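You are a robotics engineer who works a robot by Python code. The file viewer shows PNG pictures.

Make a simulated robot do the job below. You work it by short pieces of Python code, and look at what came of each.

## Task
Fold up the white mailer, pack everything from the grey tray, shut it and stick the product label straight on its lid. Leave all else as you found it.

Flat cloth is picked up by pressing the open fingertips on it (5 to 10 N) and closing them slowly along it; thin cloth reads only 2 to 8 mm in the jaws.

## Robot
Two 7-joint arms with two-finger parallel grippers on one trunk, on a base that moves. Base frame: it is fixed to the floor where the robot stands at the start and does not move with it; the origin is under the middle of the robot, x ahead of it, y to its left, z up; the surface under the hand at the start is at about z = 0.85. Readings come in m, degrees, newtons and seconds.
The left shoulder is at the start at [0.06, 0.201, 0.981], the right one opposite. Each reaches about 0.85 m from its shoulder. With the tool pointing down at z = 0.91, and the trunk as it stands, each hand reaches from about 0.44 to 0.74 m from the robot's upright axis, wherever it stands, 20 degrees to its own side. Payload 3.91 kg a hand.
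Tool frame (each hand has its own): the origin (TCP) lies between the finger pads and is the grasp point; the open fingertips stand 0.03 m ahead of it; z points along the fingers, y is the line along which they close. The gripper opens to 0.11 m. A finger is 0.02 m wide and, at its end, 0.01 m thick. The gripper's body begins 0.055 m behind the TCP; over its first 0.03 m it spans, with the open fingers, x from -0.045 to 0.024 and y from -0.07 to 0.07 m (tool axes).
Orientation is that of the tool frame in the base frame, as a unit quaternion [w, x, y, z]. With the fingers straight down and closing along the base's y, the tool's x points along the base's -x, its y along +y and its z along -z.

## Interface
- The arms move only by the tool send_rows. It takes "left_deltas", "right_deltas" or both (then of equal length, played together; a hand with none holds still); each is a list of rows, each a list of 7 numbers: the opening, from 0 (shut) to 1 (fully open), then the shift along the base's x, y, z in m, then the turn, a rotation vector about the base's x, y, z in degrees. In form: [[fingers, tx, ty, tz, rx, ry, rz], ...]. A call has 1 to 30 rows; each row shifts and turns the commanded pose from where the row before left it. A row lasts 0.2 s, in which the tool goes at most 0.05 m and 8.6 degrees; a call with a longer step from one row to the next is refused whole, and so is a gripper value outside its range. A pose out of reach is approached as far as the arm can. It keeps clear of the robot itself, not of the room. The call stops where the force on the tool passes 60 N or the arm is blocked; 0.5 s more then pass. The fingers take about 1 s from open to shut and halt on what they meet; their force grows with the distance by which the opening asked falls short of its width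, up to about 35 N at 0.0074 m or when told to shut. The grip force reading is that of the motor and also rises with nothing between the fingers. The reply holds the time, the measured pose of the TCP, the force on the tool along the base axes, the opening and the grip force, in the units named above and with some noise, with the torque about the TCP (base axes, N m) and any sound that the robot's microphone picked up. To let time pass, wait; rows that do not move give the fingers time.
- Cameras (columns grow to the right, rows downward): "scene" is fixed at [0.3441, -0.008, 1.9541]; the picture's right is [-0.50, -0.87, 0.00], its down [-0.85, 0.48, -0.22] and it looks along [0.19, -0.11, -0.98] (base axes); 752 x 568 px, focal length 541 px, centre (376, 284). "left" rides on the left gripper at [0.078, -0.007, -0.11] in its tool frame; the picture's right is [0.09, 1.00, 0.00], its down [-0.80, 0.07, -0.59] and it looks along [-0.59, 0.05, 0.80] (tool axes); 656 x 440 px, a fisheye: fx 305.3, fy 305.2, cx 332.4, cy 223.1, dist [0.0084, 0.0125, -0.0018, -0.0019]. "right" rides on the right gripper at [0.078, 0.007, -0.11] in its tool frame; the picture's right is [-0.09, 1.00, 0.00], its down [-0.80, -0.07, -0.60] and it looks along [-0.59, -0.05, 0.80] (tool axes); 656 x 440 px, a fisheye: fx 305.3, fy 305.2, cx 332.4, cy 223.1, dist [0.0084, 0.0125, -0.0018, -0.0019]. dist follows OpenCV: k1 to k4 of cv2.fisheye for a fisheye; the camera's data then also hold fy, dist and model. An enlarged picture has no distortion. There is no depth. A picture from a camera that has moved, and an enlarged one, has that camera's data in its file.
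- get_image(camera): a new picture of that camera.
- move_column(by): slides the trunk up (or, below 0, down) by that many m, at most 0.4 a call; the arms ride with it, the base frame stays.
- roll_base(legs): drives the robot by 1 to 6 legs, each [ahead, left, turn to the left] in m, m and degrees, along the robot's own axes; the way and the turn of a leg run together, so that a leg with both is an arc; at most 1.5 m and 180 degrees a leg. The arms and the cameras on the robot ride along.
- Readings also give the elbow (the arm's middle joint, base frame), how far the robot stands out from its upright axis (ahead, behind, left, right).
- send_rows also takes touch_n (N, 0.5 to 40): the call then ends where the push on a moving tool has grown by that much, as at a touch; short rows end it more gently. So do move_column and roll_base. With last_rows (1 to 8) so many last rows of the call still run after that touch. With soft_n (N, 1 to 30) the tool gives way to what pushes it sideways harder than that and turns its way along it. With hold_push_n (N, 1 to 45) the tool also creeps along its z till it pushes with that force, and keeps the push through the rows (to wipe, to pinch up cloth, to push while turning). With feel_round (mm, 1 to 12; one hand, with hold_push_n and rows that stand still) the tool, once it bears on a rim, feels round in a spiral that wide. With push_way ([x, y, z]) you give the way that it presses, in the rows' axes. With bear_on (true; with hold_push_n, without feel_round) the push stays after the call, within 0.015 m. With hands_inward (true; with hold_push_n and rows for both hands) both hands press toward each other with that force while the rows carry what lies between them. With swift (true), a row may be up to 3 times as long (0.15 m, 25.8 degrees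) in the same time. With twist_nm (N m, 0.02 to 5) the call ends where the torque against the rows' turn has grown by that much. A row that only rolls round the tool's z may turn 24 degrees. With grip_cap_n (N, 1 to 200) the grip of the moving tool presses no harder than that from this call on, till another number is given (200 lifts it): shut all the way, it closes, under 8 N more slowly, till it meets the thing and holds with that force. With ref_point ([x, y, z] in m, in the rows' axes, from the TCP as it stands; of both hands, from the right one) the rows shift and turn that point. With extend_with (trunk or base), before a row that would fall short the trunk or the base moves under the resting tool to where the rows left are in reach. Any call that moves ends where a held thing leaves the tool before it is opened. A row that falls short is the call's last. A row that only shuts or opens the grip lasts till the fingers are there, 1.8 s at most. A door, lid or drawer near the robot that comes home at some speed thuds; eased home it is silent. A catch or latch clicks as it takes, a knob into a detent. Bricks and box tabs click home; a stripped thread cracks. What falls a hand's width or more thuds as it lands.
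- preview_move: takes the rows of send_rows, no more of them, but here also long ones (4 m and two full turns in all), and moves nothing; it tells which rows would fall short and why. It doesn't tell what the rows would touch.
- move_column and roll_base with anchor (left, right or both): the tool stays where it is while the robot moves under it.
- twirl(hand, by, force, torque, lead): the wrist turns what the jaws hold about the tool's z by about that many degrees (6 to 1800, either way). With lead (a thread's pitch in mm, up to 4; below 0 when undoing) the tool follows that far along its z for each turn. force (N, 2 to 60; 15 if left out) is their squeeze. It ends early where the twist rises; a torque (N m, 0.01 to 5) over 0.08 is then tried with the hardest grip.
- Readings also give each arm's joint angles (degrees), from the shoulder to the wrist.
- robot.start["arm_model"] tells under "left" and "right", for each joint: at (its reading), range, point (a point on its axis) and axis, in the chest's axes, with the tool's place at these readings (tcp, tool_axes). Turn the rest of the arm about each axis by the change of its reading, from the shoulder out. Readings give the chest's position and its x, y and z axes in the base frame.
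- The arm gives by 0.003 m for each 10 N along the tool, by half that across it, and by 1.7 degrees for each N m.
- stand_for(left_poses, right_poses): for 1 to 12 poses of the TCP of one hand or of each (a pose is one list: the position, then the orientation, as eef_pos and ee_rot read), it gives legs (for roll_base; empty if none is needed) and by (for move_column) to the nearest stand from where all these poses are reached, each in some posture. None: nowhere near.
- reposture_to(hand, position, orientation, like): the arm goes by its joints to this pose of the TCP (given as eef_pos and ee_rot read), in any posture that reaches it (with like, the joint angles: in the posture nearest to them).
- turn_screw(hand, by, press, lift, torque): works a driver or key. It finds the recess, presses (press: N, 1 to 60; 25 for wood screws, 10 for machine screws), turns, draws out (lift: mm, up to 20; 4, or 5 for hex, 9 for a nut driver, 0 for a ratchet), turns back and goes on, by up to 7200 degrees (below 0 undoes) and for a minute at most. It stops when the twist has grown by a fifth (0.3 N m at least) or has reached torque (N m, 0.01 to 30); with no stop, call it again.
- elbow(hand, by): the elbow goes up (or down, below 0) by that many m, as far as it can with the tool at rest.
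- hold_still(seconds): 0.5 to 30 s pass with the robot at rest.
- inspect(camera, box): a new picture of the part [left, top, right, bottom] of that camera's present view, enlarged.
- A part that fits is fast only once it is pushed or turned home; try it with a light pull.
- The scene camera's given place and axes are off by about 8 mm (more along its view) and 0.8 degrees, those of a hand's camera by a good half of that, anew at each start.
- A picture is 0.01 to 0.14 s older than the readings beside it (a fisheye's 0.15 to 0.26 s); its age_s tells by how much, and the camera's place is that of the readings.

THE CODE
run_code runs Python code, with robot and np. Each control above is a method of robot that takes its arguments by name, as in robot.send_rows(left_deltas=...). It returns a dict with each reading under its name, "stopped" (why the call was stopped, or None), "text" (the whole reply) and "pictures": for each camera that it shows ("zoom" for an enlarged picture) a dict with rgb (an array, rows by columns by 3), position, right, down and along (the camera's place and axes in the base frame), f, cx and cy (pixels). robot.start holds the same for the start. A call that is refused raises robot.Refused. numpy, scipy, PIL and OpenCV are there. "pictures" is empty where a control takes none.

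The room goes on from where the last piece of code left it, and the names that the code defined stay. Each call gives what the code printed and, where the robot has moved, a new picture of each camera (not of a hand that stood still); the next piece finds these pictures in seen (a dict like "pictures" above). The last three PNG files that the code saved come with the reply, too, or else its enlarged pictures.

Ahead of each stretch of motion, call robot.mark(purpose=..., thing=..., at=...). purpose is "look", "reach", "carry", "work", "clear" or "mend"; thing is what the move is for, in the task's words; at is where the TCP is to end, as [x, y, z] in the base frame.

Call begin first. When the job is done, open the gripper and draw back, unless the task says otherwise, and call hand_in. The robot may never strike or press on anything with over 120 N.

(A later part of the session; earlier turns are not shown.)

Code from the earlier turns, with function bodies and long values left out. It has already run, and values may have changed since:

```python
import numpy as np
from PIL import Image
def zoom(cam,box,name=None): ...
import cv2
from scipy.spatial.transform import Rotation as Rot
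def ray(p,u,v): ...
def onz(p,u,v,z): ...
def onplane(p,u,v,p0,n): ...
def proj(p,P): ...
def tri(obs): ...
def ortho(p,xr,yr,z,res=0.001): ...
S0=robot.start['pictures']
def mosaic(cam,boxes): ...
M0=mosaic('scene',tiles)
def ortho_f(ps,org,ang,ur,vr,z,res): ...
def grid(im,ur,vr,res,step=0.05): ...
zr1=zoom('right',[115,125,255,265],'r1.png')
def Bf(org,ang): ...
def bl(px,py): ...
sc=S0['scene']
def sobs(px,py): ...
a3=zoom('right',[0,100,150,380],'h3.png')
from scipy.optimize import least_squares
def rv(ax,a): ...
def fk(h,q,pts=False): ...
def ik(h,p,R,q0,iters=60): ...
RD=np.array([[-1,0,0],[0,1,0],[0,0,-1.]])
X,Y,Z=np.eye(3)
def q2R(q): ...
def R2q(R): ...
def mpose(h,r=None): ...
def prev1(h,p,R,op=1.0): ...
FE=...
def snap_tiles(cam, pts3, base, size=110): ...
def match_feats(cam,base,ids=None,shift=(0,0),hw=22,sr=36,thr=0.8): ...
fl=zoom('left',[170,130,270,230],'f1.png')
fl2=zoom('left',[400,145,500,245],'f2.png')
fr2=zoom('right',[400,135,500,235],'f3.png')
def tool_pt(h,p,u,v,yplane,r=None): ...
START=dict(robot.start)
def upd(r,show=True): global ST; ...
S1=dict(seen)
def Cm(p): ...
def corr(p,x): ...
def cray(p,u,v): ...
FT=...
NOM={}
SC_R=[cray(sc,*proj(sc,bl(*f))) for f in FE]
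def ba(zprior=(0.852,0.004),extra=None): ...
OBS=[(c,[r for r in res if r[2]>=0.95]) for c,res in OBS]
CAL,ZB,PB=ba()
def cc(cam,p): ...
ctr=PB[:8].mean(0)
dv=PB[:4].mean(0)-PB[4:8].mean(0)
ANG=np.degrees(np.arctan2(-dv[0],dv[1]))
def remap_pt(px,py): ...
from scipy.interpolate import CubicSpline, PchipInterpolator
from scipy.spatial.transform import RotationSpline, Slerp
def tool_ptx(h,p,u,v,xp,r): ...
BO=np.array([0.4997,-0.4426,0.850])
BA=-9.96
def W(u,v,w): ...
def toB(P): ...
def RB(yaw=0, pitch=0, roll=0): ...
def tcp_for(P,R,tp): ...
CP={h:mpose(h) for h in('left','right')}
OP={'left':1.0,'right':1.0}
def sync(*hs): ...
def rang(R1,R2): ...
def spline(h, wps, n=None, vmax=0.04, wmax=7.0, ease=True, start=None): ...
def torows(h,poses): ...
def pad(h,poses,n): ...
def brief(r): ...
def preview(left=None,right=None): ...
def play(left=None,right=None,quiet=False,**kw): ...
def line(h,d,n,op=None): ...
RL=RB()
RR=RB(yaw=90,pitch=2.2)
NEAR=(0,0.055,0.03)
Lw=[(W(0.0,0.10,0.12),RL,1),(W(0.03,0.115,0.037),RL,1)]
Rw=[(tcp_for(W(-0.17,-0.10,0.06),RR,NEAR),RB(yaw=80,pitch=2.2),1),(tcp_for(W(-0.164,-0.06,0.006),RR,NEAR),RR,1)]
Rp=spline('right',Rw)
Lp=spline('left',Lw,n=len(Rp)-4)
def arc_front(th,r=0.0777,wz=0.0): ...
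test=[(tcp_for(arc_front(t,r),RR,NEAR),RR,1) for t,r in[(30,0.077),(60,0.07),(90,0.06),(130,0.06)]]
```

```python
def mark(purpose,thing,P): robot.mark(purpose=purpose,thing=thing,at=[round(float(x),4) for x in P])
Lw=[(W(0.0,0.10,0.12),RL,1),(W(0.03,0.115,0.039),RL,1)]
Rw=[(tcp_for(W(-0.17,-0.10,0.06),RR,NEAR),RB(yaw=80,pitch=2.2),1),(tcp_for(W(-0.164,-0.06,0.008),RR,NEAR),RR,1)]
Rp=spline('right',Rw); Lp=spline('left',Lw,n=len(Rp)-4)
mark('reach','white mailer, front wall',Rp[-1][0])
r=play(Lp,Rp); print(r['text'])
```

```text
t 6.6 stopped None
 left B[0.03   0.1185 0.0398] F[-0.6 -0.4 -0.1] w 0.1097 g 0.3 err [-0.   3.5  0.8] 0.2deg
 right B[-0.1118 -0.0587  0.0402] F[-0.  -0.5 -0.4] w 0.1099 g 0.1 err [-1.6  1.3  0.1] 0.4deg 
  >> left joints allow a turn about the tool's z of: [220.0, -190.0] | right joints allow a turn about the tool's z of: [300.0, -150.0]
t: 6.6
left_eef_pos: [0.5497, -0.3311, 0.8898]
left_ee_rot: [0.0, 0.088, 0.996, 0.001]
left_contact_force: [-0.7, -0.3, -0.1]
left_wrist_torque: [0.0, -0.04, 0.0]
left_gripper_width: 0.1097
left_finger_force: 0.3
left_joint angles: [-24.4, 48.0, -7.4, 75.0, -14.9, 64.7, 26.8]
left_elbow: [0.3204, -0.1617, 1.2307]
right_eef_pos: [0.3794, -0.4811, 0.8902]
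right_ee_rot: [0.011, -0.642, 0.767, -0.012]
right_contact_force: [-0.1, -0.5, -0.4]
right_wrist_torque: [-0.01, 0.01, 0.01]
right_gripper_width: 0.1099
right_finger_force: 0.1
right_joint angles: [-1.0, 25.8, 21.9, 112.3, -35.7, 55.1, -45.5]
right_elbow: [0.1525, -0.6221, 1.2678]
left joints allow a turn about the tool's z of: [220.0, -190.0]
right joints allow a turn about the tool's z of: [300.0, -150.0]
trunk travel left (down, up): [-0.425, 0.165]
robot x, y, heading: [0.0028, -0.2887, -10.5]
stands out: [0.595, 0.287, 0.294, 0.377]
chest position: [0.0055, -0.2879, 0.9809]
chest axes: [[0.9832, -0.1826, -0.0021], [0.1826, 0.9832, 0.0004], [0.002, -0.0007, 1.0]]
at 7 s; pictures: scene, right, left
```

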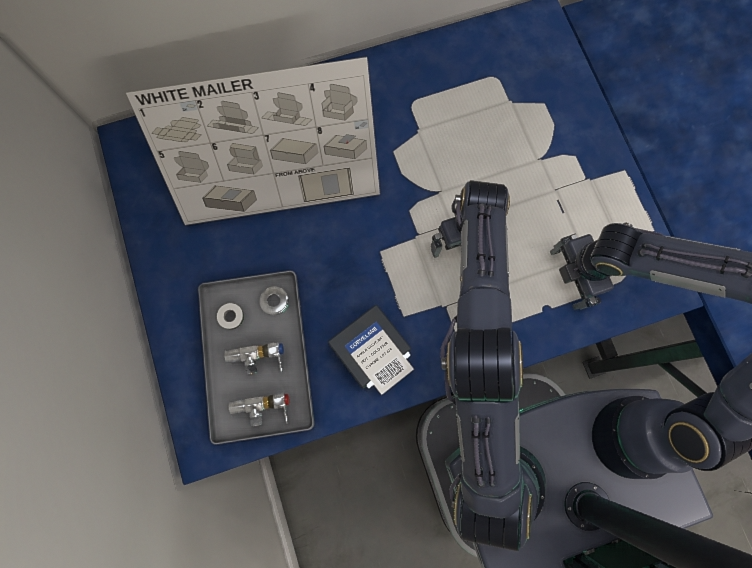

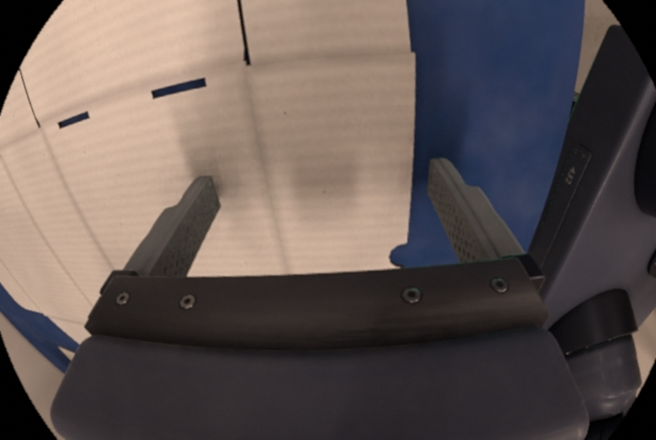

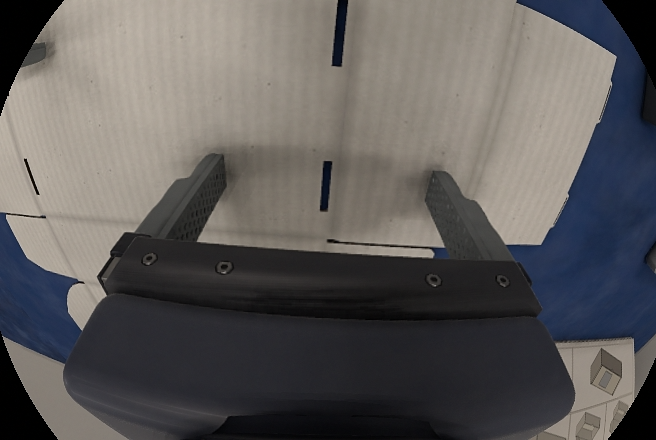

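```python
S2=dict(seen)
for cam in('left','right'):
    res=[x for x in match_feats(cam,S2[cam],ids=[0,1,2,3,4,5,6,7,8,9,10,11,16,19,20,21,22],shift=(12,-14),thr=0.93)]
    print(cam,[(r[0],r[2],float(r[3]),float(r[4])) for r in res])
    OBS.append((cam,res))
CAL,ZB,PB=ba()
ctr=PB[:8].mean(0); dv=PB[:4].mean(0)-PB[4:8].mean(0); ANG=np.degrees(np.arctan2(-dv[0],dv[1]))
print(ctr,ANG,np.linalg.norm(dv))
sync()
mark('work','white mailer, hold the base down',W(0.03,0.1185,0.031))
r=play(left=line('left',(0,0,-0.005),1)+[(CP['left'][0]-Z*(0.005+0.0012*i),CP['left'][1],1) for i in range(1,9)],touch_n=6)
print(r['left_wrist_torque'])
Image.fromarray(S2['left']['rgb'][:8,:8]).save('x.png')
```

```text
left [(0, 0.97, 8.300000190734863, -4.199999809265137), (1, 0.97, 9.0, -5.099999904632568), (2, 0.97, 10.300000190734863, -7.099999904632568), (4, 0.99, 4.0, -11.600000381469727), (5, 0.99, 4.0, -11.899999618530273), (8, 0.99, 13.699999809265137, 1.100000023841858), (9, 0.99, 19.299999237060547, -4.699999809265137)]
right [(4, 0.98, 13.0, -42.5), (5, 0.98, 12.800000190734863, -40.29999923706055), (6, 0.96, 12.600000381469727, -36.20000076293945), (7, 0.95, 12.5, -33.79999923706055), (16, 0.98, 0.4000000059604645, -26.600000381469727)]
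rms 0.4374897321702998 z 0.8531106443358281 +- 0.001300033114890679 tip [0.0098 0.0564 0.0296]
scene [-2.271   1.4969  2.1179] [ 0.3152  0.1317 -0.6212]
left [ 2.7042  5.4968 -2.3074] [ 0.3882 -0.0449  0.0972]
right [5.7389 0.6583 5.0645] [ 0.1857  0.3441 -0.5778]
pose errs [[-0.3182  0.1008 -0.1435]
 [-0.0613 -0.5181 -0.0863]
 [-0.1703  0.1224 -0.6033]
 [ 1.7524  0.1233 -0.2218]
 [ 0.0664  0.0728  1.2623]
 [-0.0341 -0.281   0.2392]] [[ 0.0047 -0.0167 -0.0062]
 [ 0.0301 -0.0274 -0.0058]
 [-0.0021 -0.0317 -0.0228]
 [-0.0147  0.0794 -0.0106]
 [-0.0074  0.0298  0.0368]
 [ 0.0095 -0.0009  0.0023]]
[ 0.4973 -0.4417  0.8531] -9.966328878014883 0.23393690695688868
t 8.4 stopped stopped in row 6 (left hand): the force on the tool changed by as much as was asked; the commanded pose now lies on the row's line, as far along as the tool got
 left B[0.0301 0.118  0.0339] F[-0.5 -0.1 -0.3] w 0.1097 g 0.0 err [ 0.2 -0.5  8.7] 0.0deg
 right B[-0.1117 -0.0587  0.0403] F[-0.2 -0.1  0.6] w 0.1099 g 0.0 err [0.1 0.  0.1] 0.0deg 
  >> left joints allow a turn about the tool's z of: [220.0, -190.0] | stopped in row 6 (left hand): the force on the tool changed by as much as was asked; the commanded pose now lies on the row's line, as far along as the tool got
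[-0.02, 0.0, -0.01]
at 8 s; pictures: scene, left, x.png
```

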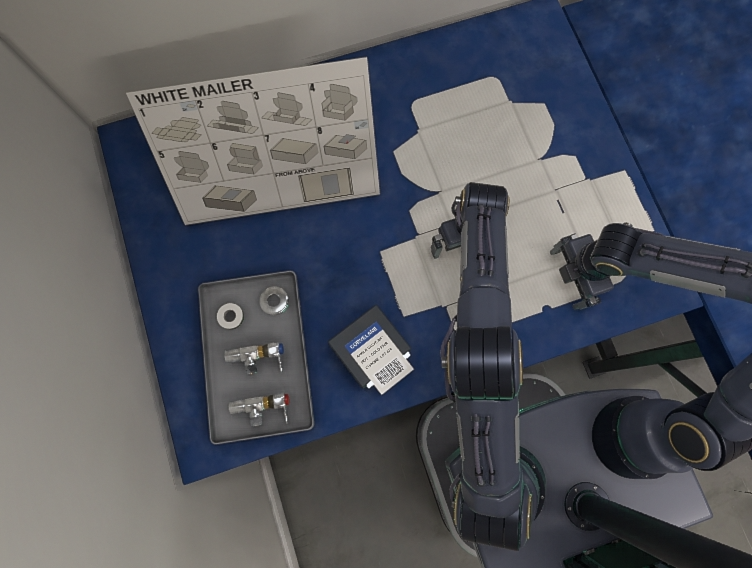

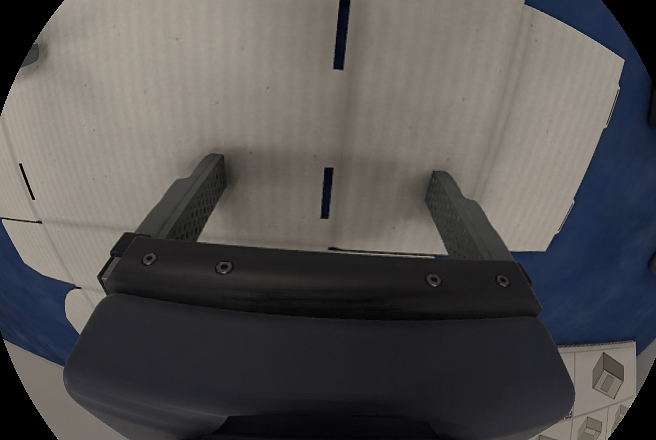

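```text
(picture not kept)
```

```python
BO=np.array([0.4973,-0.4417,0.852]); BA=-9.96
def still(h,n=2): return [(CP[h][0],CP[h][1],OP[h])]*n
r=play(left=still('left',4),hold_push_n=16,bear_on=True); print(r['left_wrist_torque']); sync()
def tip(h,tp,meas=True):
    p,R=mpose(h) if meas else CP[h]; return toB(p+R@np.array(tp,float))
print('near tip',tip('right',NEAR),'far',tip('right',(0,-0.055,0.03)))
mark('reach','white mailer, front wall',CP['right'][0]-Z*0.006)
p,R=CP['right']
r=play(right=[(p-Z*(0.003+0.001*i),R,1) for i in range(0,8)],touch_n=3)
print('near tip',tip('right',NEAR),'far',tip('right',(0,-0.055,0.03)),r['right_wrist_torque'])
```

```text
t 9.3 stopped None
 left B[0.0328 0.1174 0.0316] F[-3.   1.8 16.5] w 0.1097 g 0.0 err [ 0.1 -0.1 -0.3] 0.2deg
 right B[-0.1095 -0.0591  0.0381] F[0.2 0.3 0.2] w 0.1099 g 0.0 err [-0.2  0.1 -0.1] 0.0deg 
  >> left joints allow a turn about the tool's z of: [220.0, -190.0]
[0.03, 0.07, -0.03]
near tip [-0.1635 -0.0589  0.0063] far [-0.0536 -0.0593  0.0099]
t 11.6 stopped stopped in row 8 (right hand): the force on the tool changed by as much as was asked; the commanded pose now lies on the row's line, as far along as the tool got
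 left B[0.0328 0.1174 0.0317] F[-1.9  1.  14.6] w 0.1097 g 0.0 err [0.  0.  0.1] 0.0deg
 right B[-0.1098 -0.0585  0.0293] F[-0.9  0.3  1. ] w 0.1099 g 0.1 err [-0.3  0.7  1.2] 0.0deg 
  >> right joints allow a turn about the tool's z of: [300.0, -150.0] | stopped in row 8 (right hand): the force on the tool changed by as much as was asked; the commanded pose now lies on the row's line, as far along as the tool got
near tip [-0.1638 -0.0583 -0.0025] far [-0.0539 -0.0586  0.0011] [0.02, 0.06, -0.01]
at 12 s; pictures: scene, right
```

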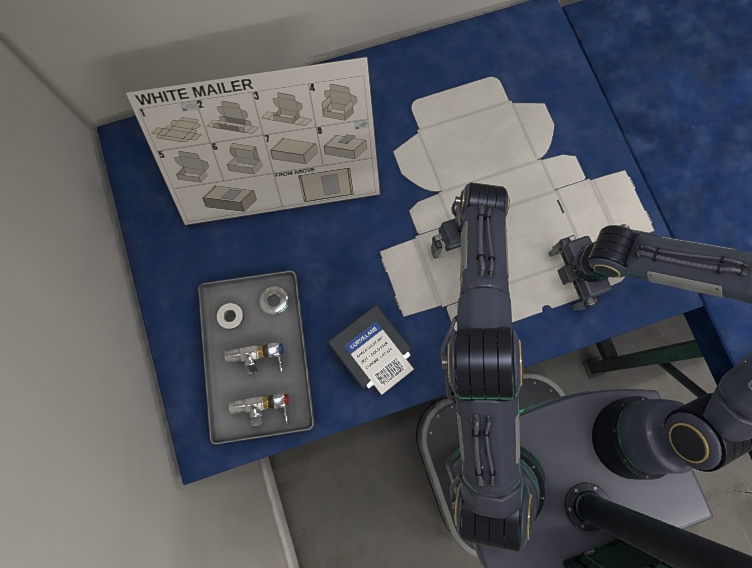

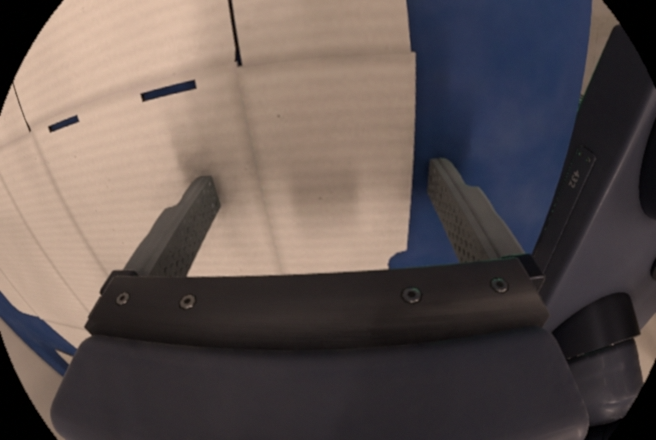

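```python
z1=zoom('right',[385,130,475,220],'a.png')
zc=cc('right',z1)
for P in [W(-0.1578,-0.07,0.0),W(-0.1578,-0.07,-0.001),W(-0.1578,-0.05,0.0)]: print(proj(zc,P))
T,R=mpose('right'); print([proj(zc,T+R@np.array([x,0.055,0.03])) for x in(0.01,-0.01)])
```

```text
[213.7523 250.9496]
[211.1805 245.4873]
[192.2521 475.686 ]
[array([284.6528, 253.4734]), array([257.5747, 474.6101])]
at 12 s; pictures: a.png
```

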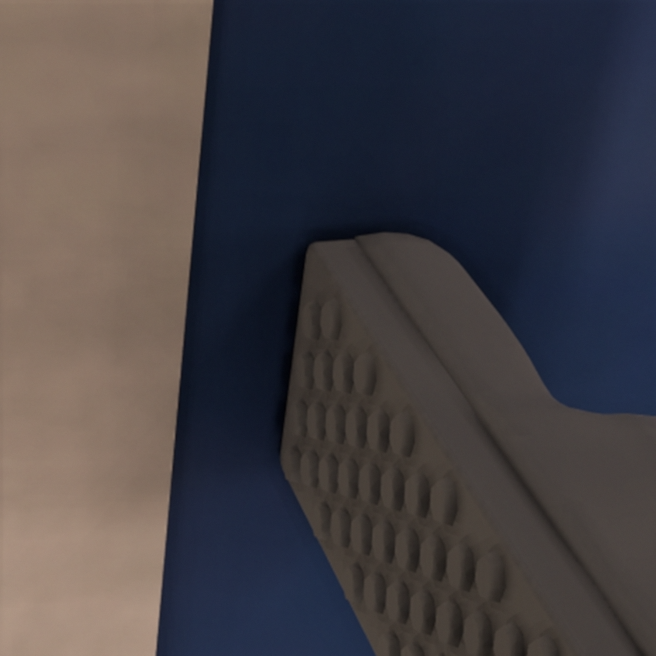

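```python
p,R=CP['right']; uh=rv(Z,BA)@X; vh=rv(Z,BA)@Y
ds=[0.003,0.006]+[0.006+0.0008*i for i in range(1,9)]
mark('reach','white mailer, front wall',p+uh*0.009)
r=play(right=[(p+uh*d-Z*0.0003,R,1) for d in ds],touch_n=4)
print('near tip',tip('right',NEAR),r['right_wrist_torque'])
z1=zoom('right',[385,130,475,220],'a.png')
```

```text
t 12.9 stopped stopped in row 4 (right hand): the force on the tool changed by as much as was asked; the commanded pose now lies on the row's line, as far along as the tool got
 left B[0.0328 0.1174 0.0316] F[-3.3  2.4 16.3] w 0.1097 g 0.0 err [0. 0. 0.] 0.0deg
 right B[-0.1043 -0.0572  0.0302] F[ 2.  -0.2  2.5] w 0.1097 g 0.0 err [-6.8  1.3  1.2] 0.0deg 
  >> right joints allow a turn about the tool's z of: [300.0, -150.0] | stopped in row 4 (right hand): the force on the tool changed by as much as was asked; the commanded pose now lies on the row's line, as far along as the tool got
near tip [-0.1583 -0.057  -0.0016] [0.03, 0.08, 0.03]
at 13 s; pictures: scene, right, a.png
```

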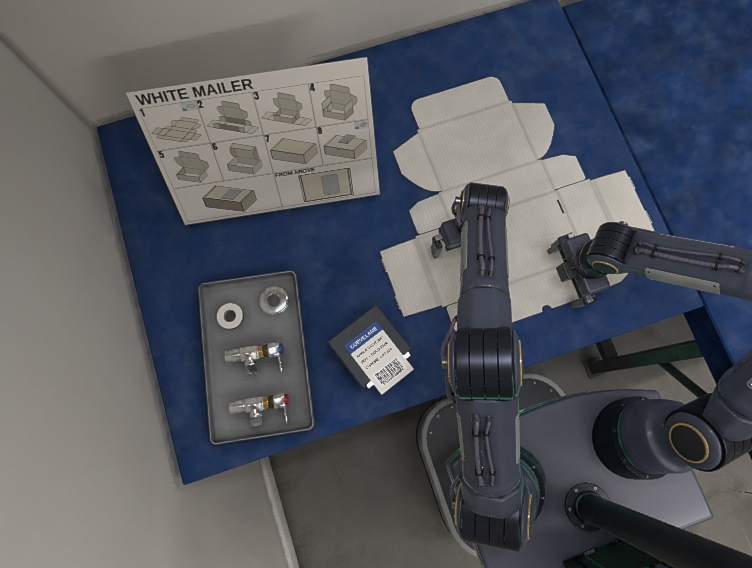

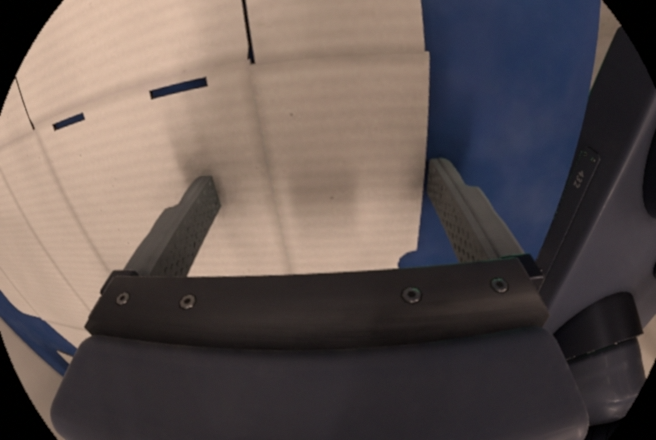

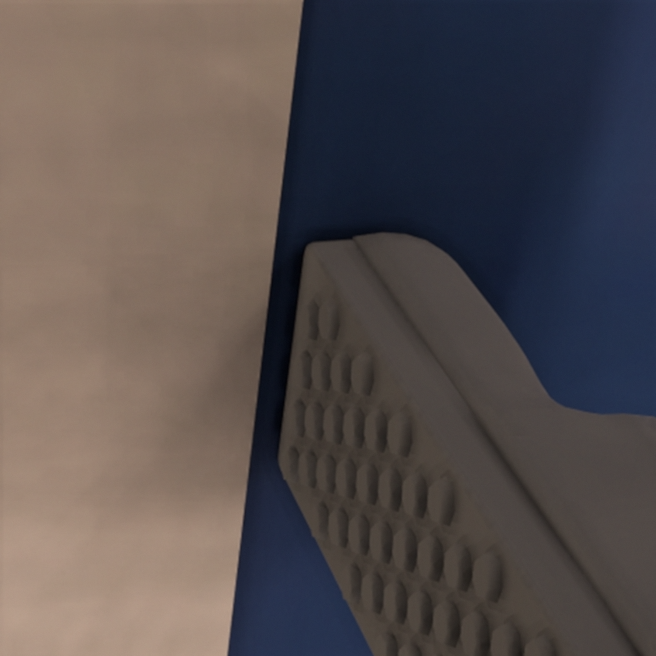

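```python
p,R=CP['right']
mark('work','white mailer, front wall',p+uh*0.0026)
r=play(right=[(p+uh*d+Z*0.0002,R,1) for d in (0.0013,0.0026,0.0026,0.0026)])
print('near tip',tip('right',NEAR),r['right_wrist_torque'],r['left_wrist_torque'])
z1=zoom('right',[385,130,475,220],'a.png')
```

```text
t 13.8 stopped None
 left B[0.0328 0.1174 0.0316] F[-3.6  2.  17.3] w 0.1097 g 0.0 err [0. 0. 0.] 0.0deg
 right B[-0.1032 -0.058   0.0309] F[-0.4  0.2 -0.1] w 0.1098 g 0.0 err [-1.5 -0.8  0.5] 0.1deg 
  >> right joints allow a turn about the tool's z of: [300.0, -150.0]
near tip [-0.1573 -0.0579 -0.0008] [0.0, 0.01, 0.01] [0.07, 0.1, 0.01]
at 14 s; pictures: scene, a.png
```

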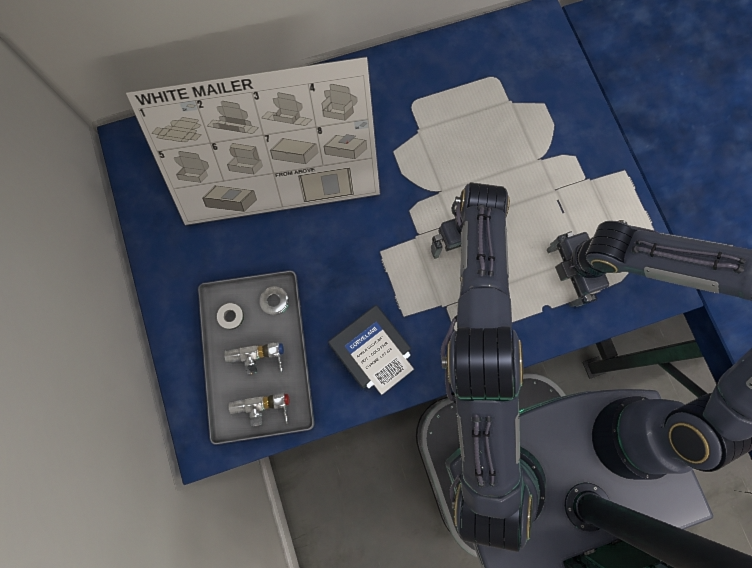

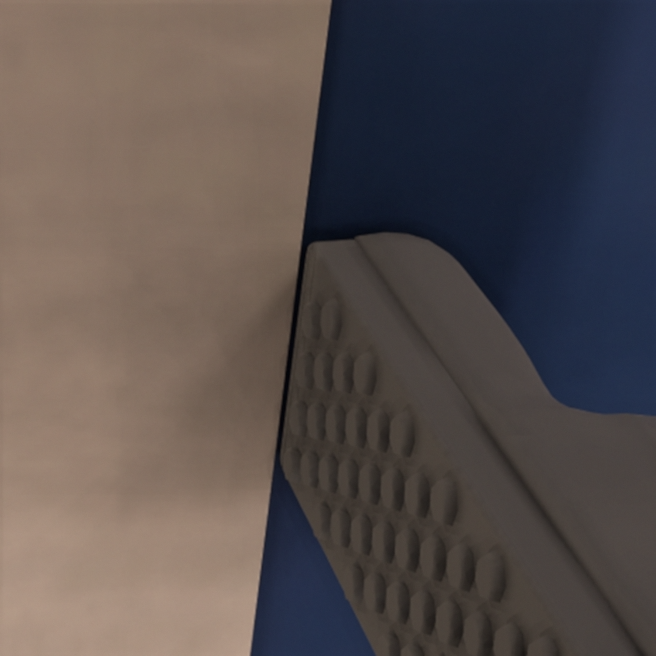

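```python
p,R=CP['right']
r=play(right=[(p+uh*d-Z*z,R,1) for d,z in ((0.0002,0.0011),(0.0016,0.0011),(0.0016,0.0011),(0.0016,0.0011))])
print('near tip',tip('right',NEAR),r['right_wrist_torque'],r['left_wrist_torque'])
z1=zoom('right',[385,130,475,220],'a.png')
```

```text
t 14.7 stopped None
 left B[0.0328 0.1174 0.0316] F[-3.   0.6 17.1] w 0.1097 g 0.0 err [0. 0. 0.] 0.0deg
 right B[-0.1006 -0.0574  0.0293] F[-3.7  0.6  1.1] w 0.1098 g 0.0 err [-0.5 -0.2  0. ] 0.4deg 
  >> right joints allow a turn about the tool's z of: [300.0, -150.0]
near tip [-0.1548 -0.0571 -0.0021] [0.03, 0.22, -0.02] [0.05, 0.11, 0.01]
at 15 s; pictures: scene, a.png
```

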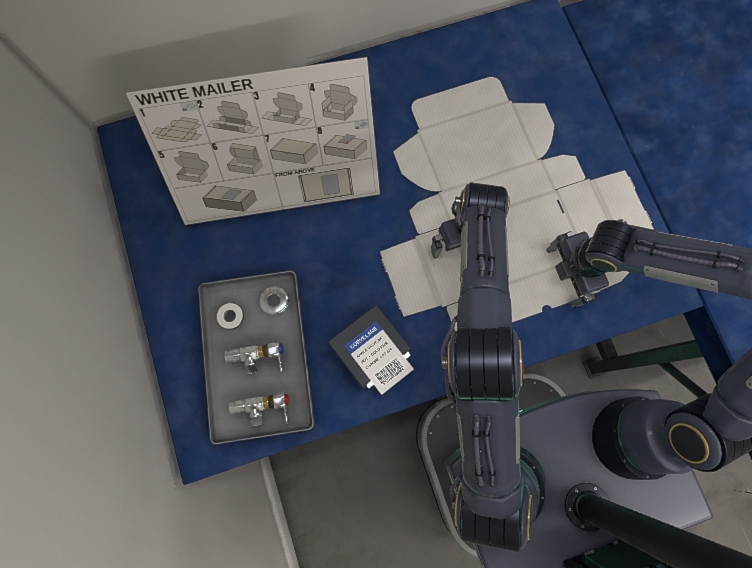

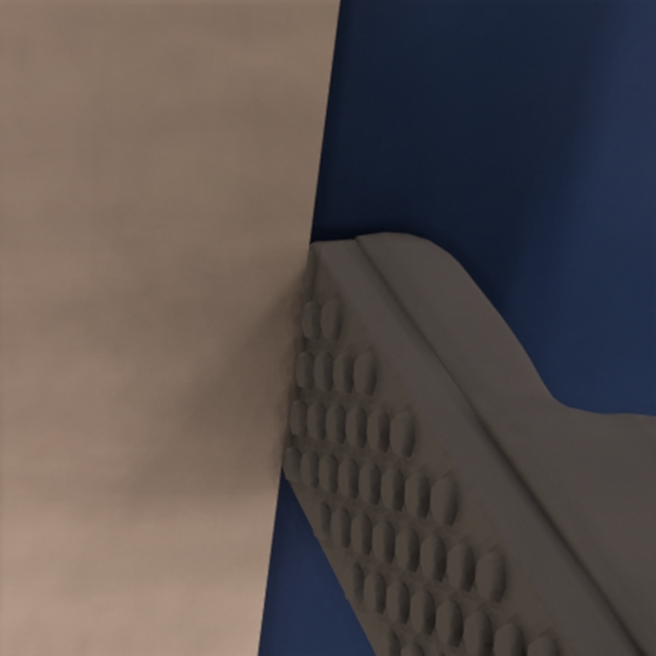

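```python
p0f,R0f=CP['right']; Lf=0.0777
def arcp(th,extra): 
    t=np.radians(th); return p0f+uh*(Lf*(1-np.cos(t))+extra*np.cos(t))+Z*(Lf*np.sin(t)-extra*np.sin(t))
ps=[(arcp(th,0.0007+0.00003*th),R0f,1) for th in (0.3,2,5,9,14,19,23,25,25,25)]
mark('work','white mailer, fold the front wall up',ps[-1][0])
r=play(right=ps)
print('near tip',tip('right',NEAR),r['right_wrist_torque'],r['left_wrist_torque'])
z1=zoom('right',[385,130,475,220],'a.png')
```

```text
t 16.8 stopped None
 left B[0.0332 0.1167 0.0306] F[-1.   1.2 15.5] w 0.1097 g 0.1 err [ 0.4 -0.7 -1. ] 0.5deg
 right B[-0.0893 -0.0593  0.0615] F[-0.3  0.8  0.5] w 0.1098 g 0.1 err [ 2.2 -2.1 -0. ] 0.1deg 
  >> right joints allow a turn about the tool's z of: [300.0, -150.0]
near tip [-0.1433 -0.059   0.0297] [-0.01, -0.03, 0.0] [0.1, 0.08, 0.17]
at 17 s; pictures: scene, right, a.png
```

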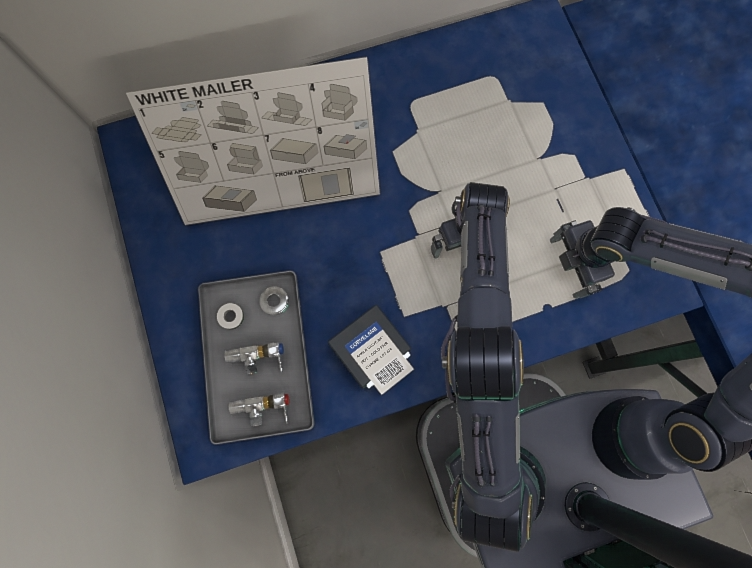

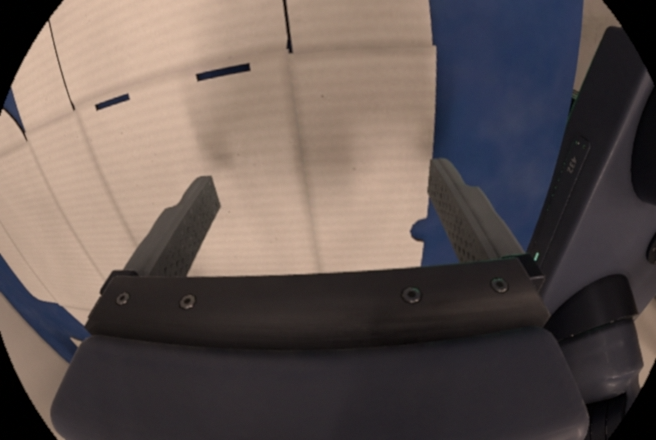

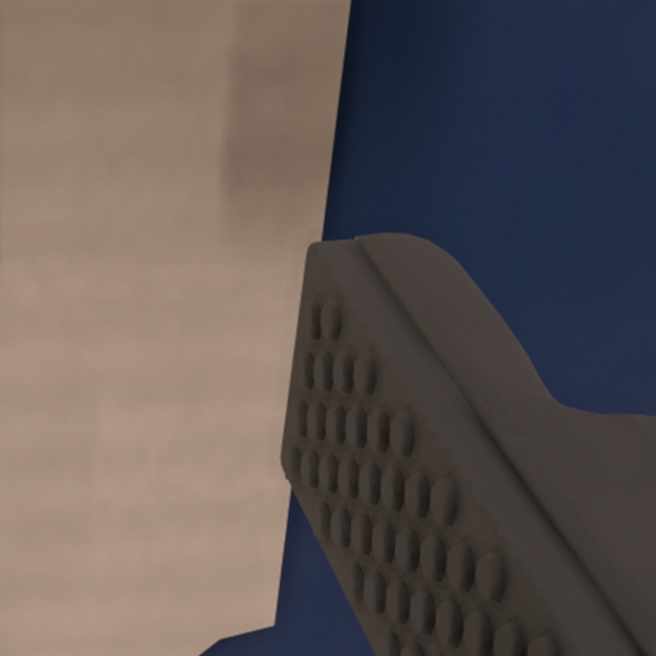

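```python
A_=0.0802; B_=0.1245
def mir(pts): return [(u,-v) for u,v in pts][::-1]
# panels in flat coordinates: name:(parent,hinge point,hinge axis (fold up positive),outline)
earF=[(-0.0815,0.121),(-0.083,0.192),(-0.087,0.196),(-0.140,0.196),(-0.1525,0.171),(-0.156,0.121)]
earB=[(-u,v) for u,v in earF]
wing=[(0.1615,0.113),(0.163,0.124),(0.169,0.136),(0.179,0.148),(0.191,0.159),(0.207,0.171),(0.227,0.182),(0.283,0.182),(0.307,0.113)]
PAN={'base':(None,None,None,[(-A_,B_),(A_,B_),(A_,-B_),(-A_,-B_)]),
 'front':('base',(-A_,0),(0,1,0),[(-A_,0.121),(-0.1578,0.121),(-0.1578,0.011),(-0.147,0.0),(-0.1578,-0.011),(-0.1578,-0.121),(-A_,-0.121)]),
 'back':('base',(A_,0),(0,-1,0),[(A_,0.121),(0.158,0.121),(0.158,-0.121),(A_,-0.121)]),
 'lid':('back',(0.158,0),(0,-1,0),[(0.158,0.113),(0.3142,0.113),(0.3142,-0.113),(0.158,-0.113)]),
 'tuck':('lid',(0.3142,0),(0,-1,0),[(0.3142,0.108),(0.364,0.108),(0.380,0.1015),(0.3863,0.086),(0.3863,-0.086),(0.380,-0.1015),(0.364,-0.108),(0.3142,-0.108)])}
for s,S in((1,'L'),(-1,'R')):
    m=(lambda p:p) if s>0 else mir
    PAN['earF'+S]=('front',(0,s*0.121),(s,0,0),m(earF)); PAN['earB'+S]=('back',(0,s*0.121),(s,0,0),m(earB)); PAN['wing'+S]=('lid',(0,s*0.113),(s,0,0),m(wing))
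    PAN['out'+S]=('base',(0,s*B_),(s,0,0),m([(-0.081,B_),(-0.081,0.2033),(0.081,0.2033),(0.081,B_)]))
    PAN['strip'+S]=('out'+S,(0,s*0.2033),(s,0,0),m([(-0.077,0.2033),(-0.077,0.2094),(0.077,0.2094),(0.077,0.2033)]))
    PAN['in'+S]=('strip'+S,(0,s*0.2094),(s,0,0),m([(-0.077,0.2094),(-0.0735,0.2858),(-0.057,0.2858),(-0.055,0.289),(-0.029,0.289),(-0.027,0.2858),(0.027,0.2858),(0.029,0.289),(0.055,0.289),(0.057,0.2858),(0.0735,0.2858),(0.077,0.2094)]))
SLOTS=[[(su*0.0255,sv*0.1147),(su*0.0585,sv*0.1147),(su*0.0585,sv*0.1192),(su*0.0255,sv*0.1192)] for su in(1,-1) for sv in(1,-1)]
BS=dict(u=0.,v=0.,yaw=0.,w=0.0008,**{k:0. for k in PAN if k!='base'})
def pT(name,s):
    par,hp,ax,_=PAN[name]
    if par is None: return rv(Z,BA+s['yaw']),W(s['u'],s['v'],s['w'])
    R,t=pT(par,s); Ri=rv(ax,s[name]); h=np.array([*hp,0.]); return R@Ri,R@(h-Ri@h)+t
def ppt(name,u,v,n=0.0,s=None):
    R,t=pT(name,s or BS); return R@np.array([u,v,n])+t
def draw(cam,p,s=None,names=None,scale=1,col=(255,0,0)):
    s=s or BS; q=cc(cam,p); im=cv2.resize(p['rgb'],None,fx=scale,fy=scale,interpolation=cv2.INTER_CUBIC) if scale!=1 else p['rgb'].copy()
    im=np.ascontiguousarray(im)
    polys=[(k,PAN[k][3]) for k in (names or PAN)]+[('base',x) for x in SLOTS]
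    for k,o in polys:
        R,t=pT(k,s); o=np.array([(*x,0.0007) for x in o]); o=np.vstack([np.linspace(a,b,8) for a,b in zip(o,np.roll(o,-1,0))])
        P=o@R.T+t
        if ((P-q['position'])@q['along']).min()<0.005: continue
        uv=(proj(q,P)+0.5)*scale-0.5
        cv2.polylines(im,[np.round(uv*16).astype(np.int32)],True,col,1,cv2.LINE_AA,4)
    return im
def save(im,n): Image.fromarray(im).save(n)
sz=zoom('scene',[370,65,670,345]); save(draw('scene',sz,scale=1.6),'a.png')
save(draw('right',seen['right'],scale=2),'b.png')
```

```text
at 17 s; pictures: a.png, b.png
```

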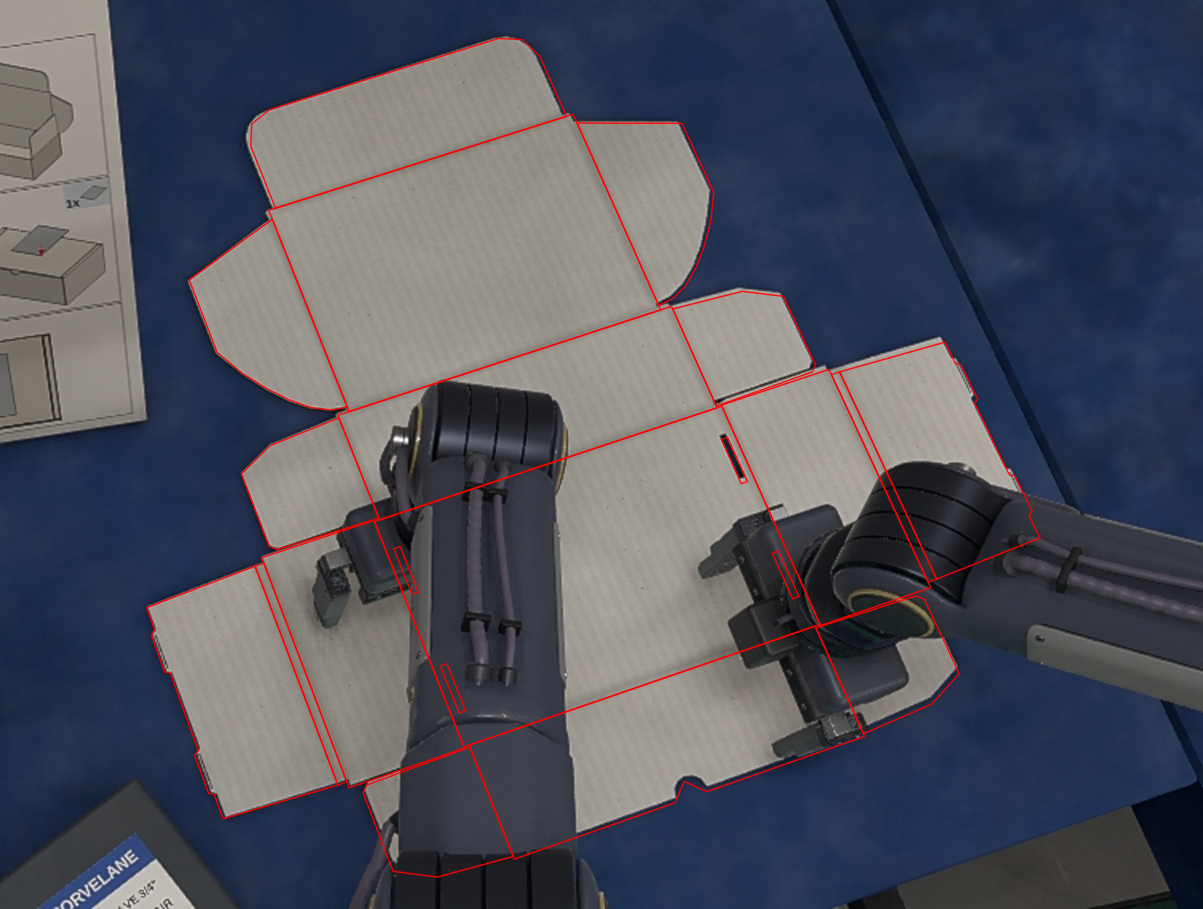

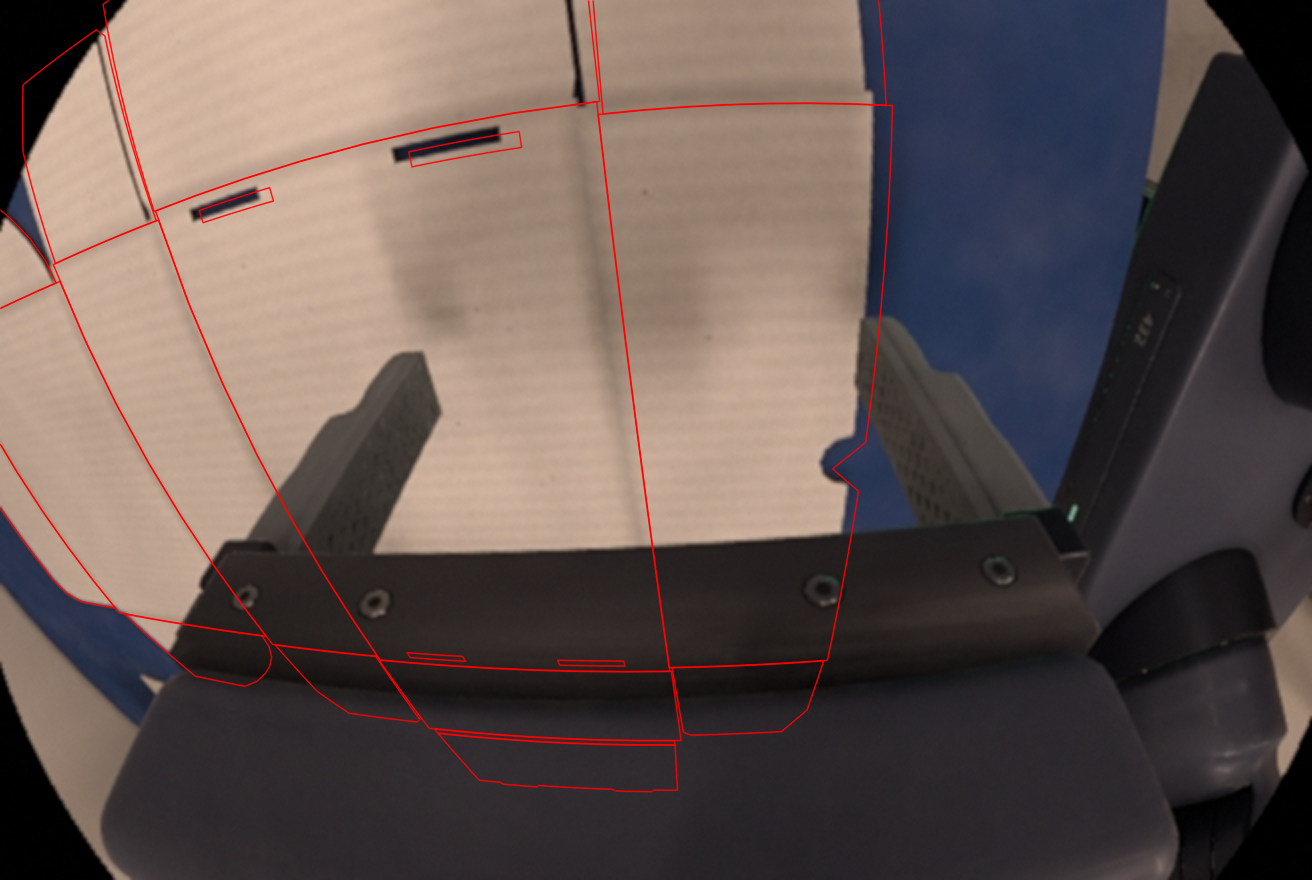

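```python
from scipy.ndimage import map_coordinates, gaussian_filter
def fit_edges(views,free,names,s=None,sr=(14,6,3),manual=(),verbose=True,slots=False):
    s=dict(s or BS); keys=list(free); sc_=np.array([0.001 if k in('u','v','w') else 1.0 for k in keys])
    G=[]
    for cam,p in views:
        f=p['rgb'].astype(float); G.append(gaussian_filter(f[...,0],0.8))
    samp=[]
    for k in names:
        o=np.array(PAN[k][3]); c=o.mean(0)
        for a,b in zip(o,np.roll(o,-1,0)):
            n=int(np.linalg.norm(b-a)/0.005); 
            if n<2: continue
            d=(b-a)/np.linalg.norm(b-a); nn=np.array([d[1],-d[0]]); nn*=np.sign(nn@((a+b)/2-c))
            for t in (np.arange(n)+0.5)/n: samp.append((k,a+(b-a)*t,d,nn))
    def P3(s,off):
        T={k:pT(k,s) for k in names}
        return np.array([T[k][0]@np.array([*(x+d*off[0]+nn*off[1]),0.0007])+T[k][1] for k,x,d,nn in samp]).reshape(-1,3)
    for rng in sr:
        meas=[]
        for (cam,p),g in zip(views,G):
            q=cc(cam,p); P=P3(s,(0,0)); uv=proj(q,P); t=proj(q,P3(s,(0.001,0)))-uv; o=proj(q,P3(s,(0,0.001)))-uv
            n=np.stack([t[:,1],-t[:,0]],1); n/=np.linalg.norm(n,axis=1)[:,None]; n*=np.sign((n*o).sum(1))[:,None]
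            ks=np.arange(-rng-3,rng+3.01,0.25); Xs=uv[:,None,:]+ks[None,:,None]*n[:,None,:]
            I=map_coordinates(g,[Xs[...,1],Xs[...,0]],order=1,cval=np.nan)
            D=I[:,:-16]-I[:,16:]; D[np.isnan(D)]=0; D1=I[:,6:-10]-I[:,10:-6]; D1[np.isnan(D1)]=0
            j=D1.argmax(1); ii=np.arange(len(j)); good=(D[ii,j]>45)&(I[ii,j+16]<0.55*I[ii,j])&(((P-q['position'])@q['along'])>0.02)
            meas.append((q,good,uv+ks[j+8][:,None]*n,n))
        def f(x):
            t=dict(s); t.update({k:s[k]+x[i]*sc_[i] for i,k in enumerate(keys)}); r=[]
            if samp:
                P=P3(t,(0,0))
                for q,good,m,n in meas: r+=list(((proj(q,P)-m)*n).sum(1)[good])
            for cam,p,name,uvn,px in manual: r+=list(3*(proj(cc(cam,p),ppt(name,*uvn,s=t))-np.array(px)))
            return np.r_[r,x*0.003]
        sol=least_squares(f,np.zeros(len(keys)),loss='cauchy',f_scale=max(0.7,rng/5))
        s.update({k:s[k]+sol.x[i]*sc_[i] for i,k in enumerate(keys)})
    if verbose: print('fit n',len(sol.fun),'med',round(float(np.median(np.abs(sol.fun))),2),{k:round(float(s[k]),4) for k in keys})
    return s
FLAT=['front','tuck','wingL','wingR','earBL','earBR','earFL','earFR','inL','inR']
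s_0=fit_edges([('scene',m) for m in M0],['u','v','yaw'],FLAT)
BS=fit_edges([('scene',sz)],['u','v','yaw','front'],FLAT)
s_r=fit_edges([('right',seen['right'])],['u','front'],['front','earFR'])
```

```text
fit n 679 med 2.05 {'u': -0.0001, 'v': 0.0008, 'yaw': -0.0712}
fit n 362 med 0.52 {'u': 0.0017, 'v': -0.0002, 'yaw': 0.3999, 'front': 6.7001}
fit n 47 med 0.33 {'u': 0.0039, 'front': -1.6938}
at 17 s; pictures: none, as the robot has not moved
```

```python
BS['front']=0.0
mark('work','white mailer, hold the base down',CP['left'][0])
r=play(left=still('left',3),hold_push_n=30,bear_on=True,quiet=True); sync()
RR=RB(yaw=90.4,pitch=2.2)
wp=[(tcp_for(W(-0.158,-0.04,0.016),RR,NEAR),RR,1),(tcp_for(W(-0.158,-0.03,0.001),RR,NEAR),RR,1)]
ps=spline('right',wp,vmax=0.015)
ps+= [(tcp_for(W(-0.158,-0.03,w),RR,NEAR),RR,1) for w in(-0.001,-0.0025,-0.0025,-0.0025)]
mark('mend','white mailer, front wall',ps[-1][0])
if preview(right=ps):
    r=play(right=ps); print('near tip',tip('right',NEAR),r['right_wrist_torque'])
z1=zoom('right',[385,130,475,220],'a.png')
```

```text
preview 9 every row is in reach
t 20.0 stopped None
 left B[0.0332 0.1168 0.0305] F[-2.5  1.6 29.7] w 0.1097 g 0.2 err [0.1 0.  0. ] 0.0deg
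 right B[-0.1056 -0.029   0.0306] F[0.5 0.2 3. ] w 0.1098 g 0.0 err [-1.4  0.6  1. ] 0.1deg 
  >> right joints allow a turn about the tool's z of: [290.0, -150.0]
near tip [-0.1593 -0.0293 -0.0016] [0.05, 0.26, 0.02]
at 20 s; pictures: scene, right, a.png
```

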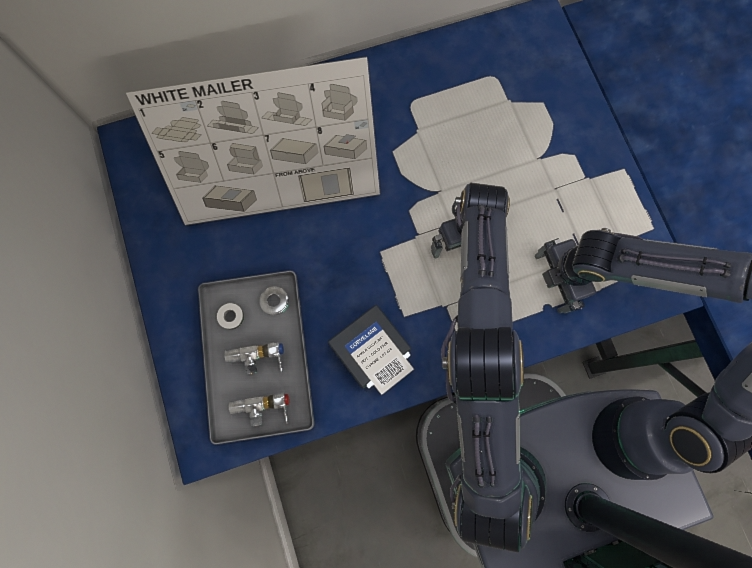

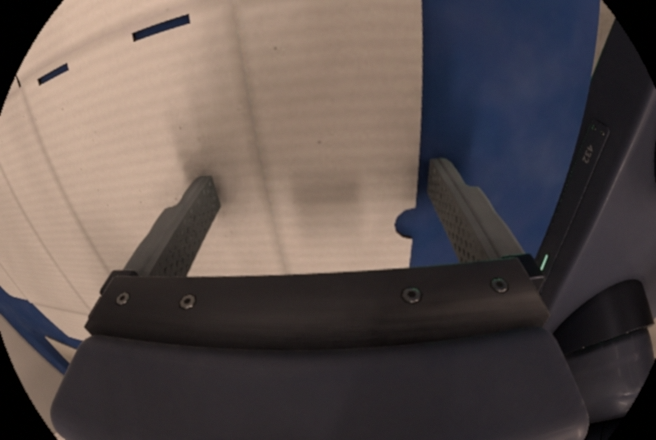

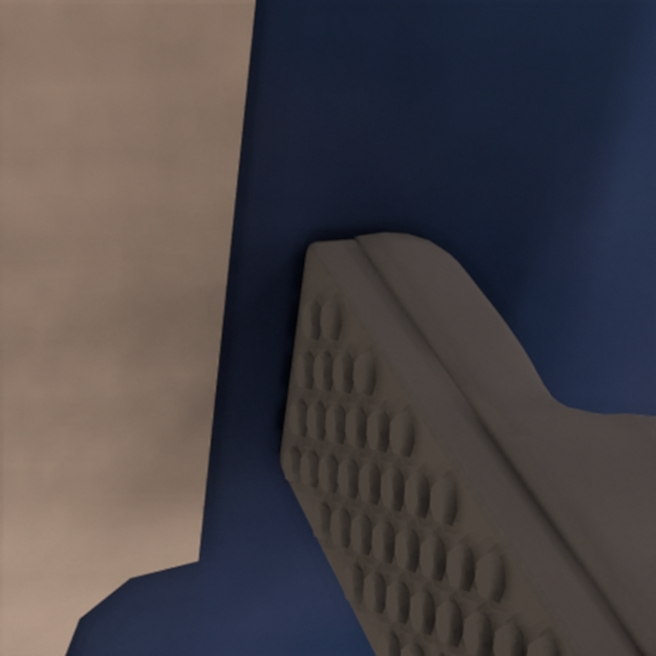

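```python
mark('work','white mailer, front wall',CP['right'][0]+uh*0.008)
r=play(right=line('right',(0.0055,0,0),2),quiet=True)
try:
    r=play(right=still('right',5),hold_push_n=9,push_way=[float(x) for x in uh])
except robot.Refused as e: print('refused',e)
print('near tip',tip('right',NEAR),r['right_wrist_torque'],r['left_wrist_torque'])
z1=zoom('right',[385,130,475,220],'a.png')
```

```text
t 21.9 stopped None
 left B[0.0333 0.1167 0.0305] F[-0.7  2.3 29.8] w 0.1097 g 0.1 err [ 0.2 -0.1  0. ] 0.2deg
 right B[-0.0998 -0.0284  0.0305] F[-8.5  1.  -0.1] w 0.1098 g 0.2 err [-1.1  1.2  0.9] 0.4deg 
  >> right joints allow a turn about the tool's z of: [290.0, -150.0]
near tip [-0.1538 -0.0288 -0.0012] [0.04, 0.28, -0.01] [0.15, 0.11, 0.21]
at 22 s; pictures: scene, right, a.png
```

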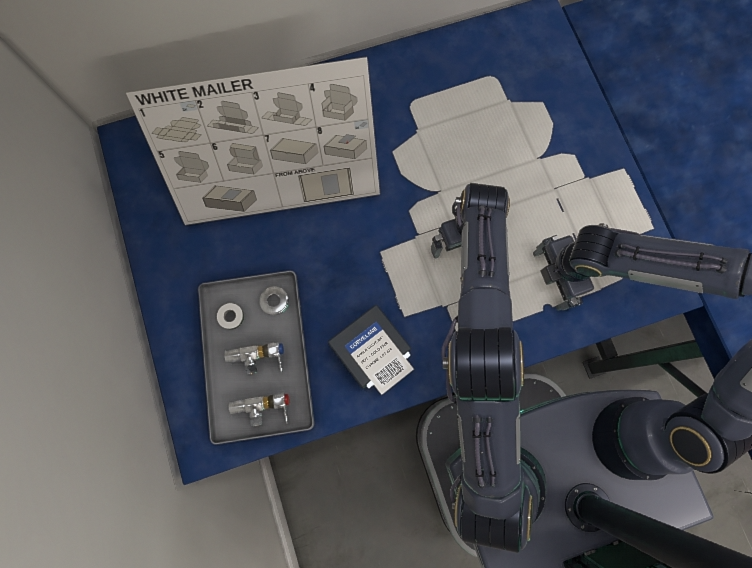

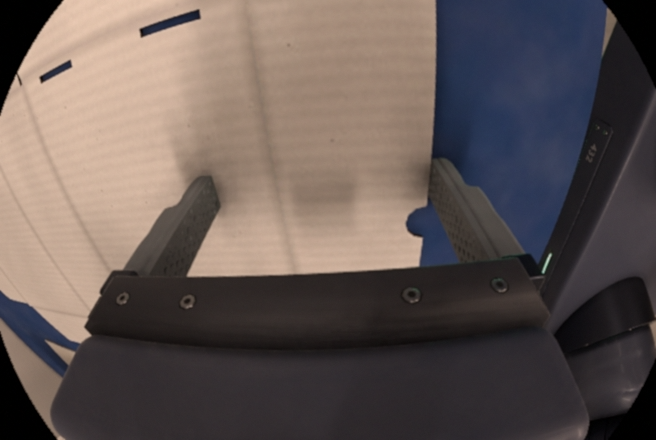

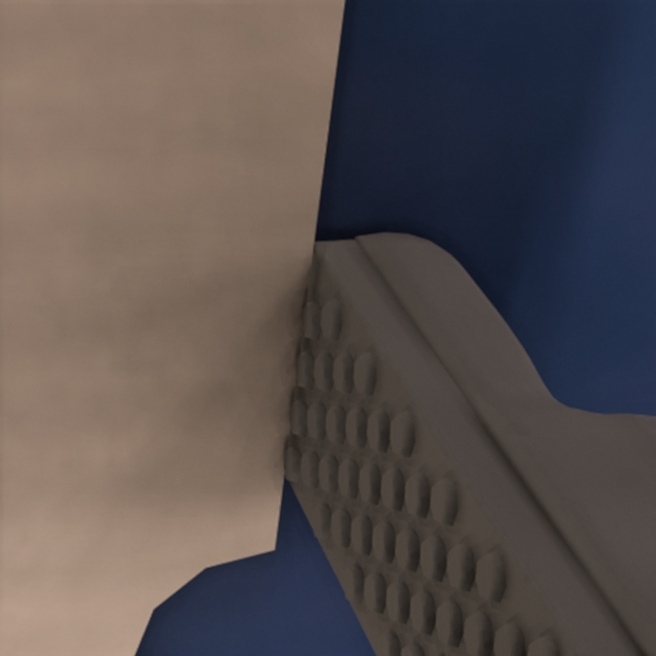

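```python
p0f,R0f=CP['right']
ps=[(arcp(th,0),R0f,1) for th in (1.5,4,7,10.5)]
mark('work','white mailer, fold the front wall up',ps[-1][0])
r=play(right=ps,hold_push_n=9,push_way=[float(x) for x in uh])
print('near tip',tip('right',NEAR),r['right_wrist_torque'],r['left_wrist_torque'])
z1=zoom('right',[385,130,475,220],'a.png')
```

```text
t 23.1 stopped None
 left B[0.0335 0.1166 0.0305] F[-1.4  2.3 30.1] w 0.1097 g 0.0 err [ 0.4 -0.2  0. ] 0.3deg
 right B[-0.0976 -0.0285  0.0428] F[-7.4 -1.1 -2.1] w 0.1098 g 0.3 err [-0.2  1.1 -0.9] 0.3deg 
  >> right joints allow a turn about the tool's z of: [290.0, -150.0]
near tip [-0.1516 -0.029   0.0109] [0.02, 0.13, 0.04] [0.13, 0.15, 0.3]
at 23 s; pictures: scene, right, a.png
```

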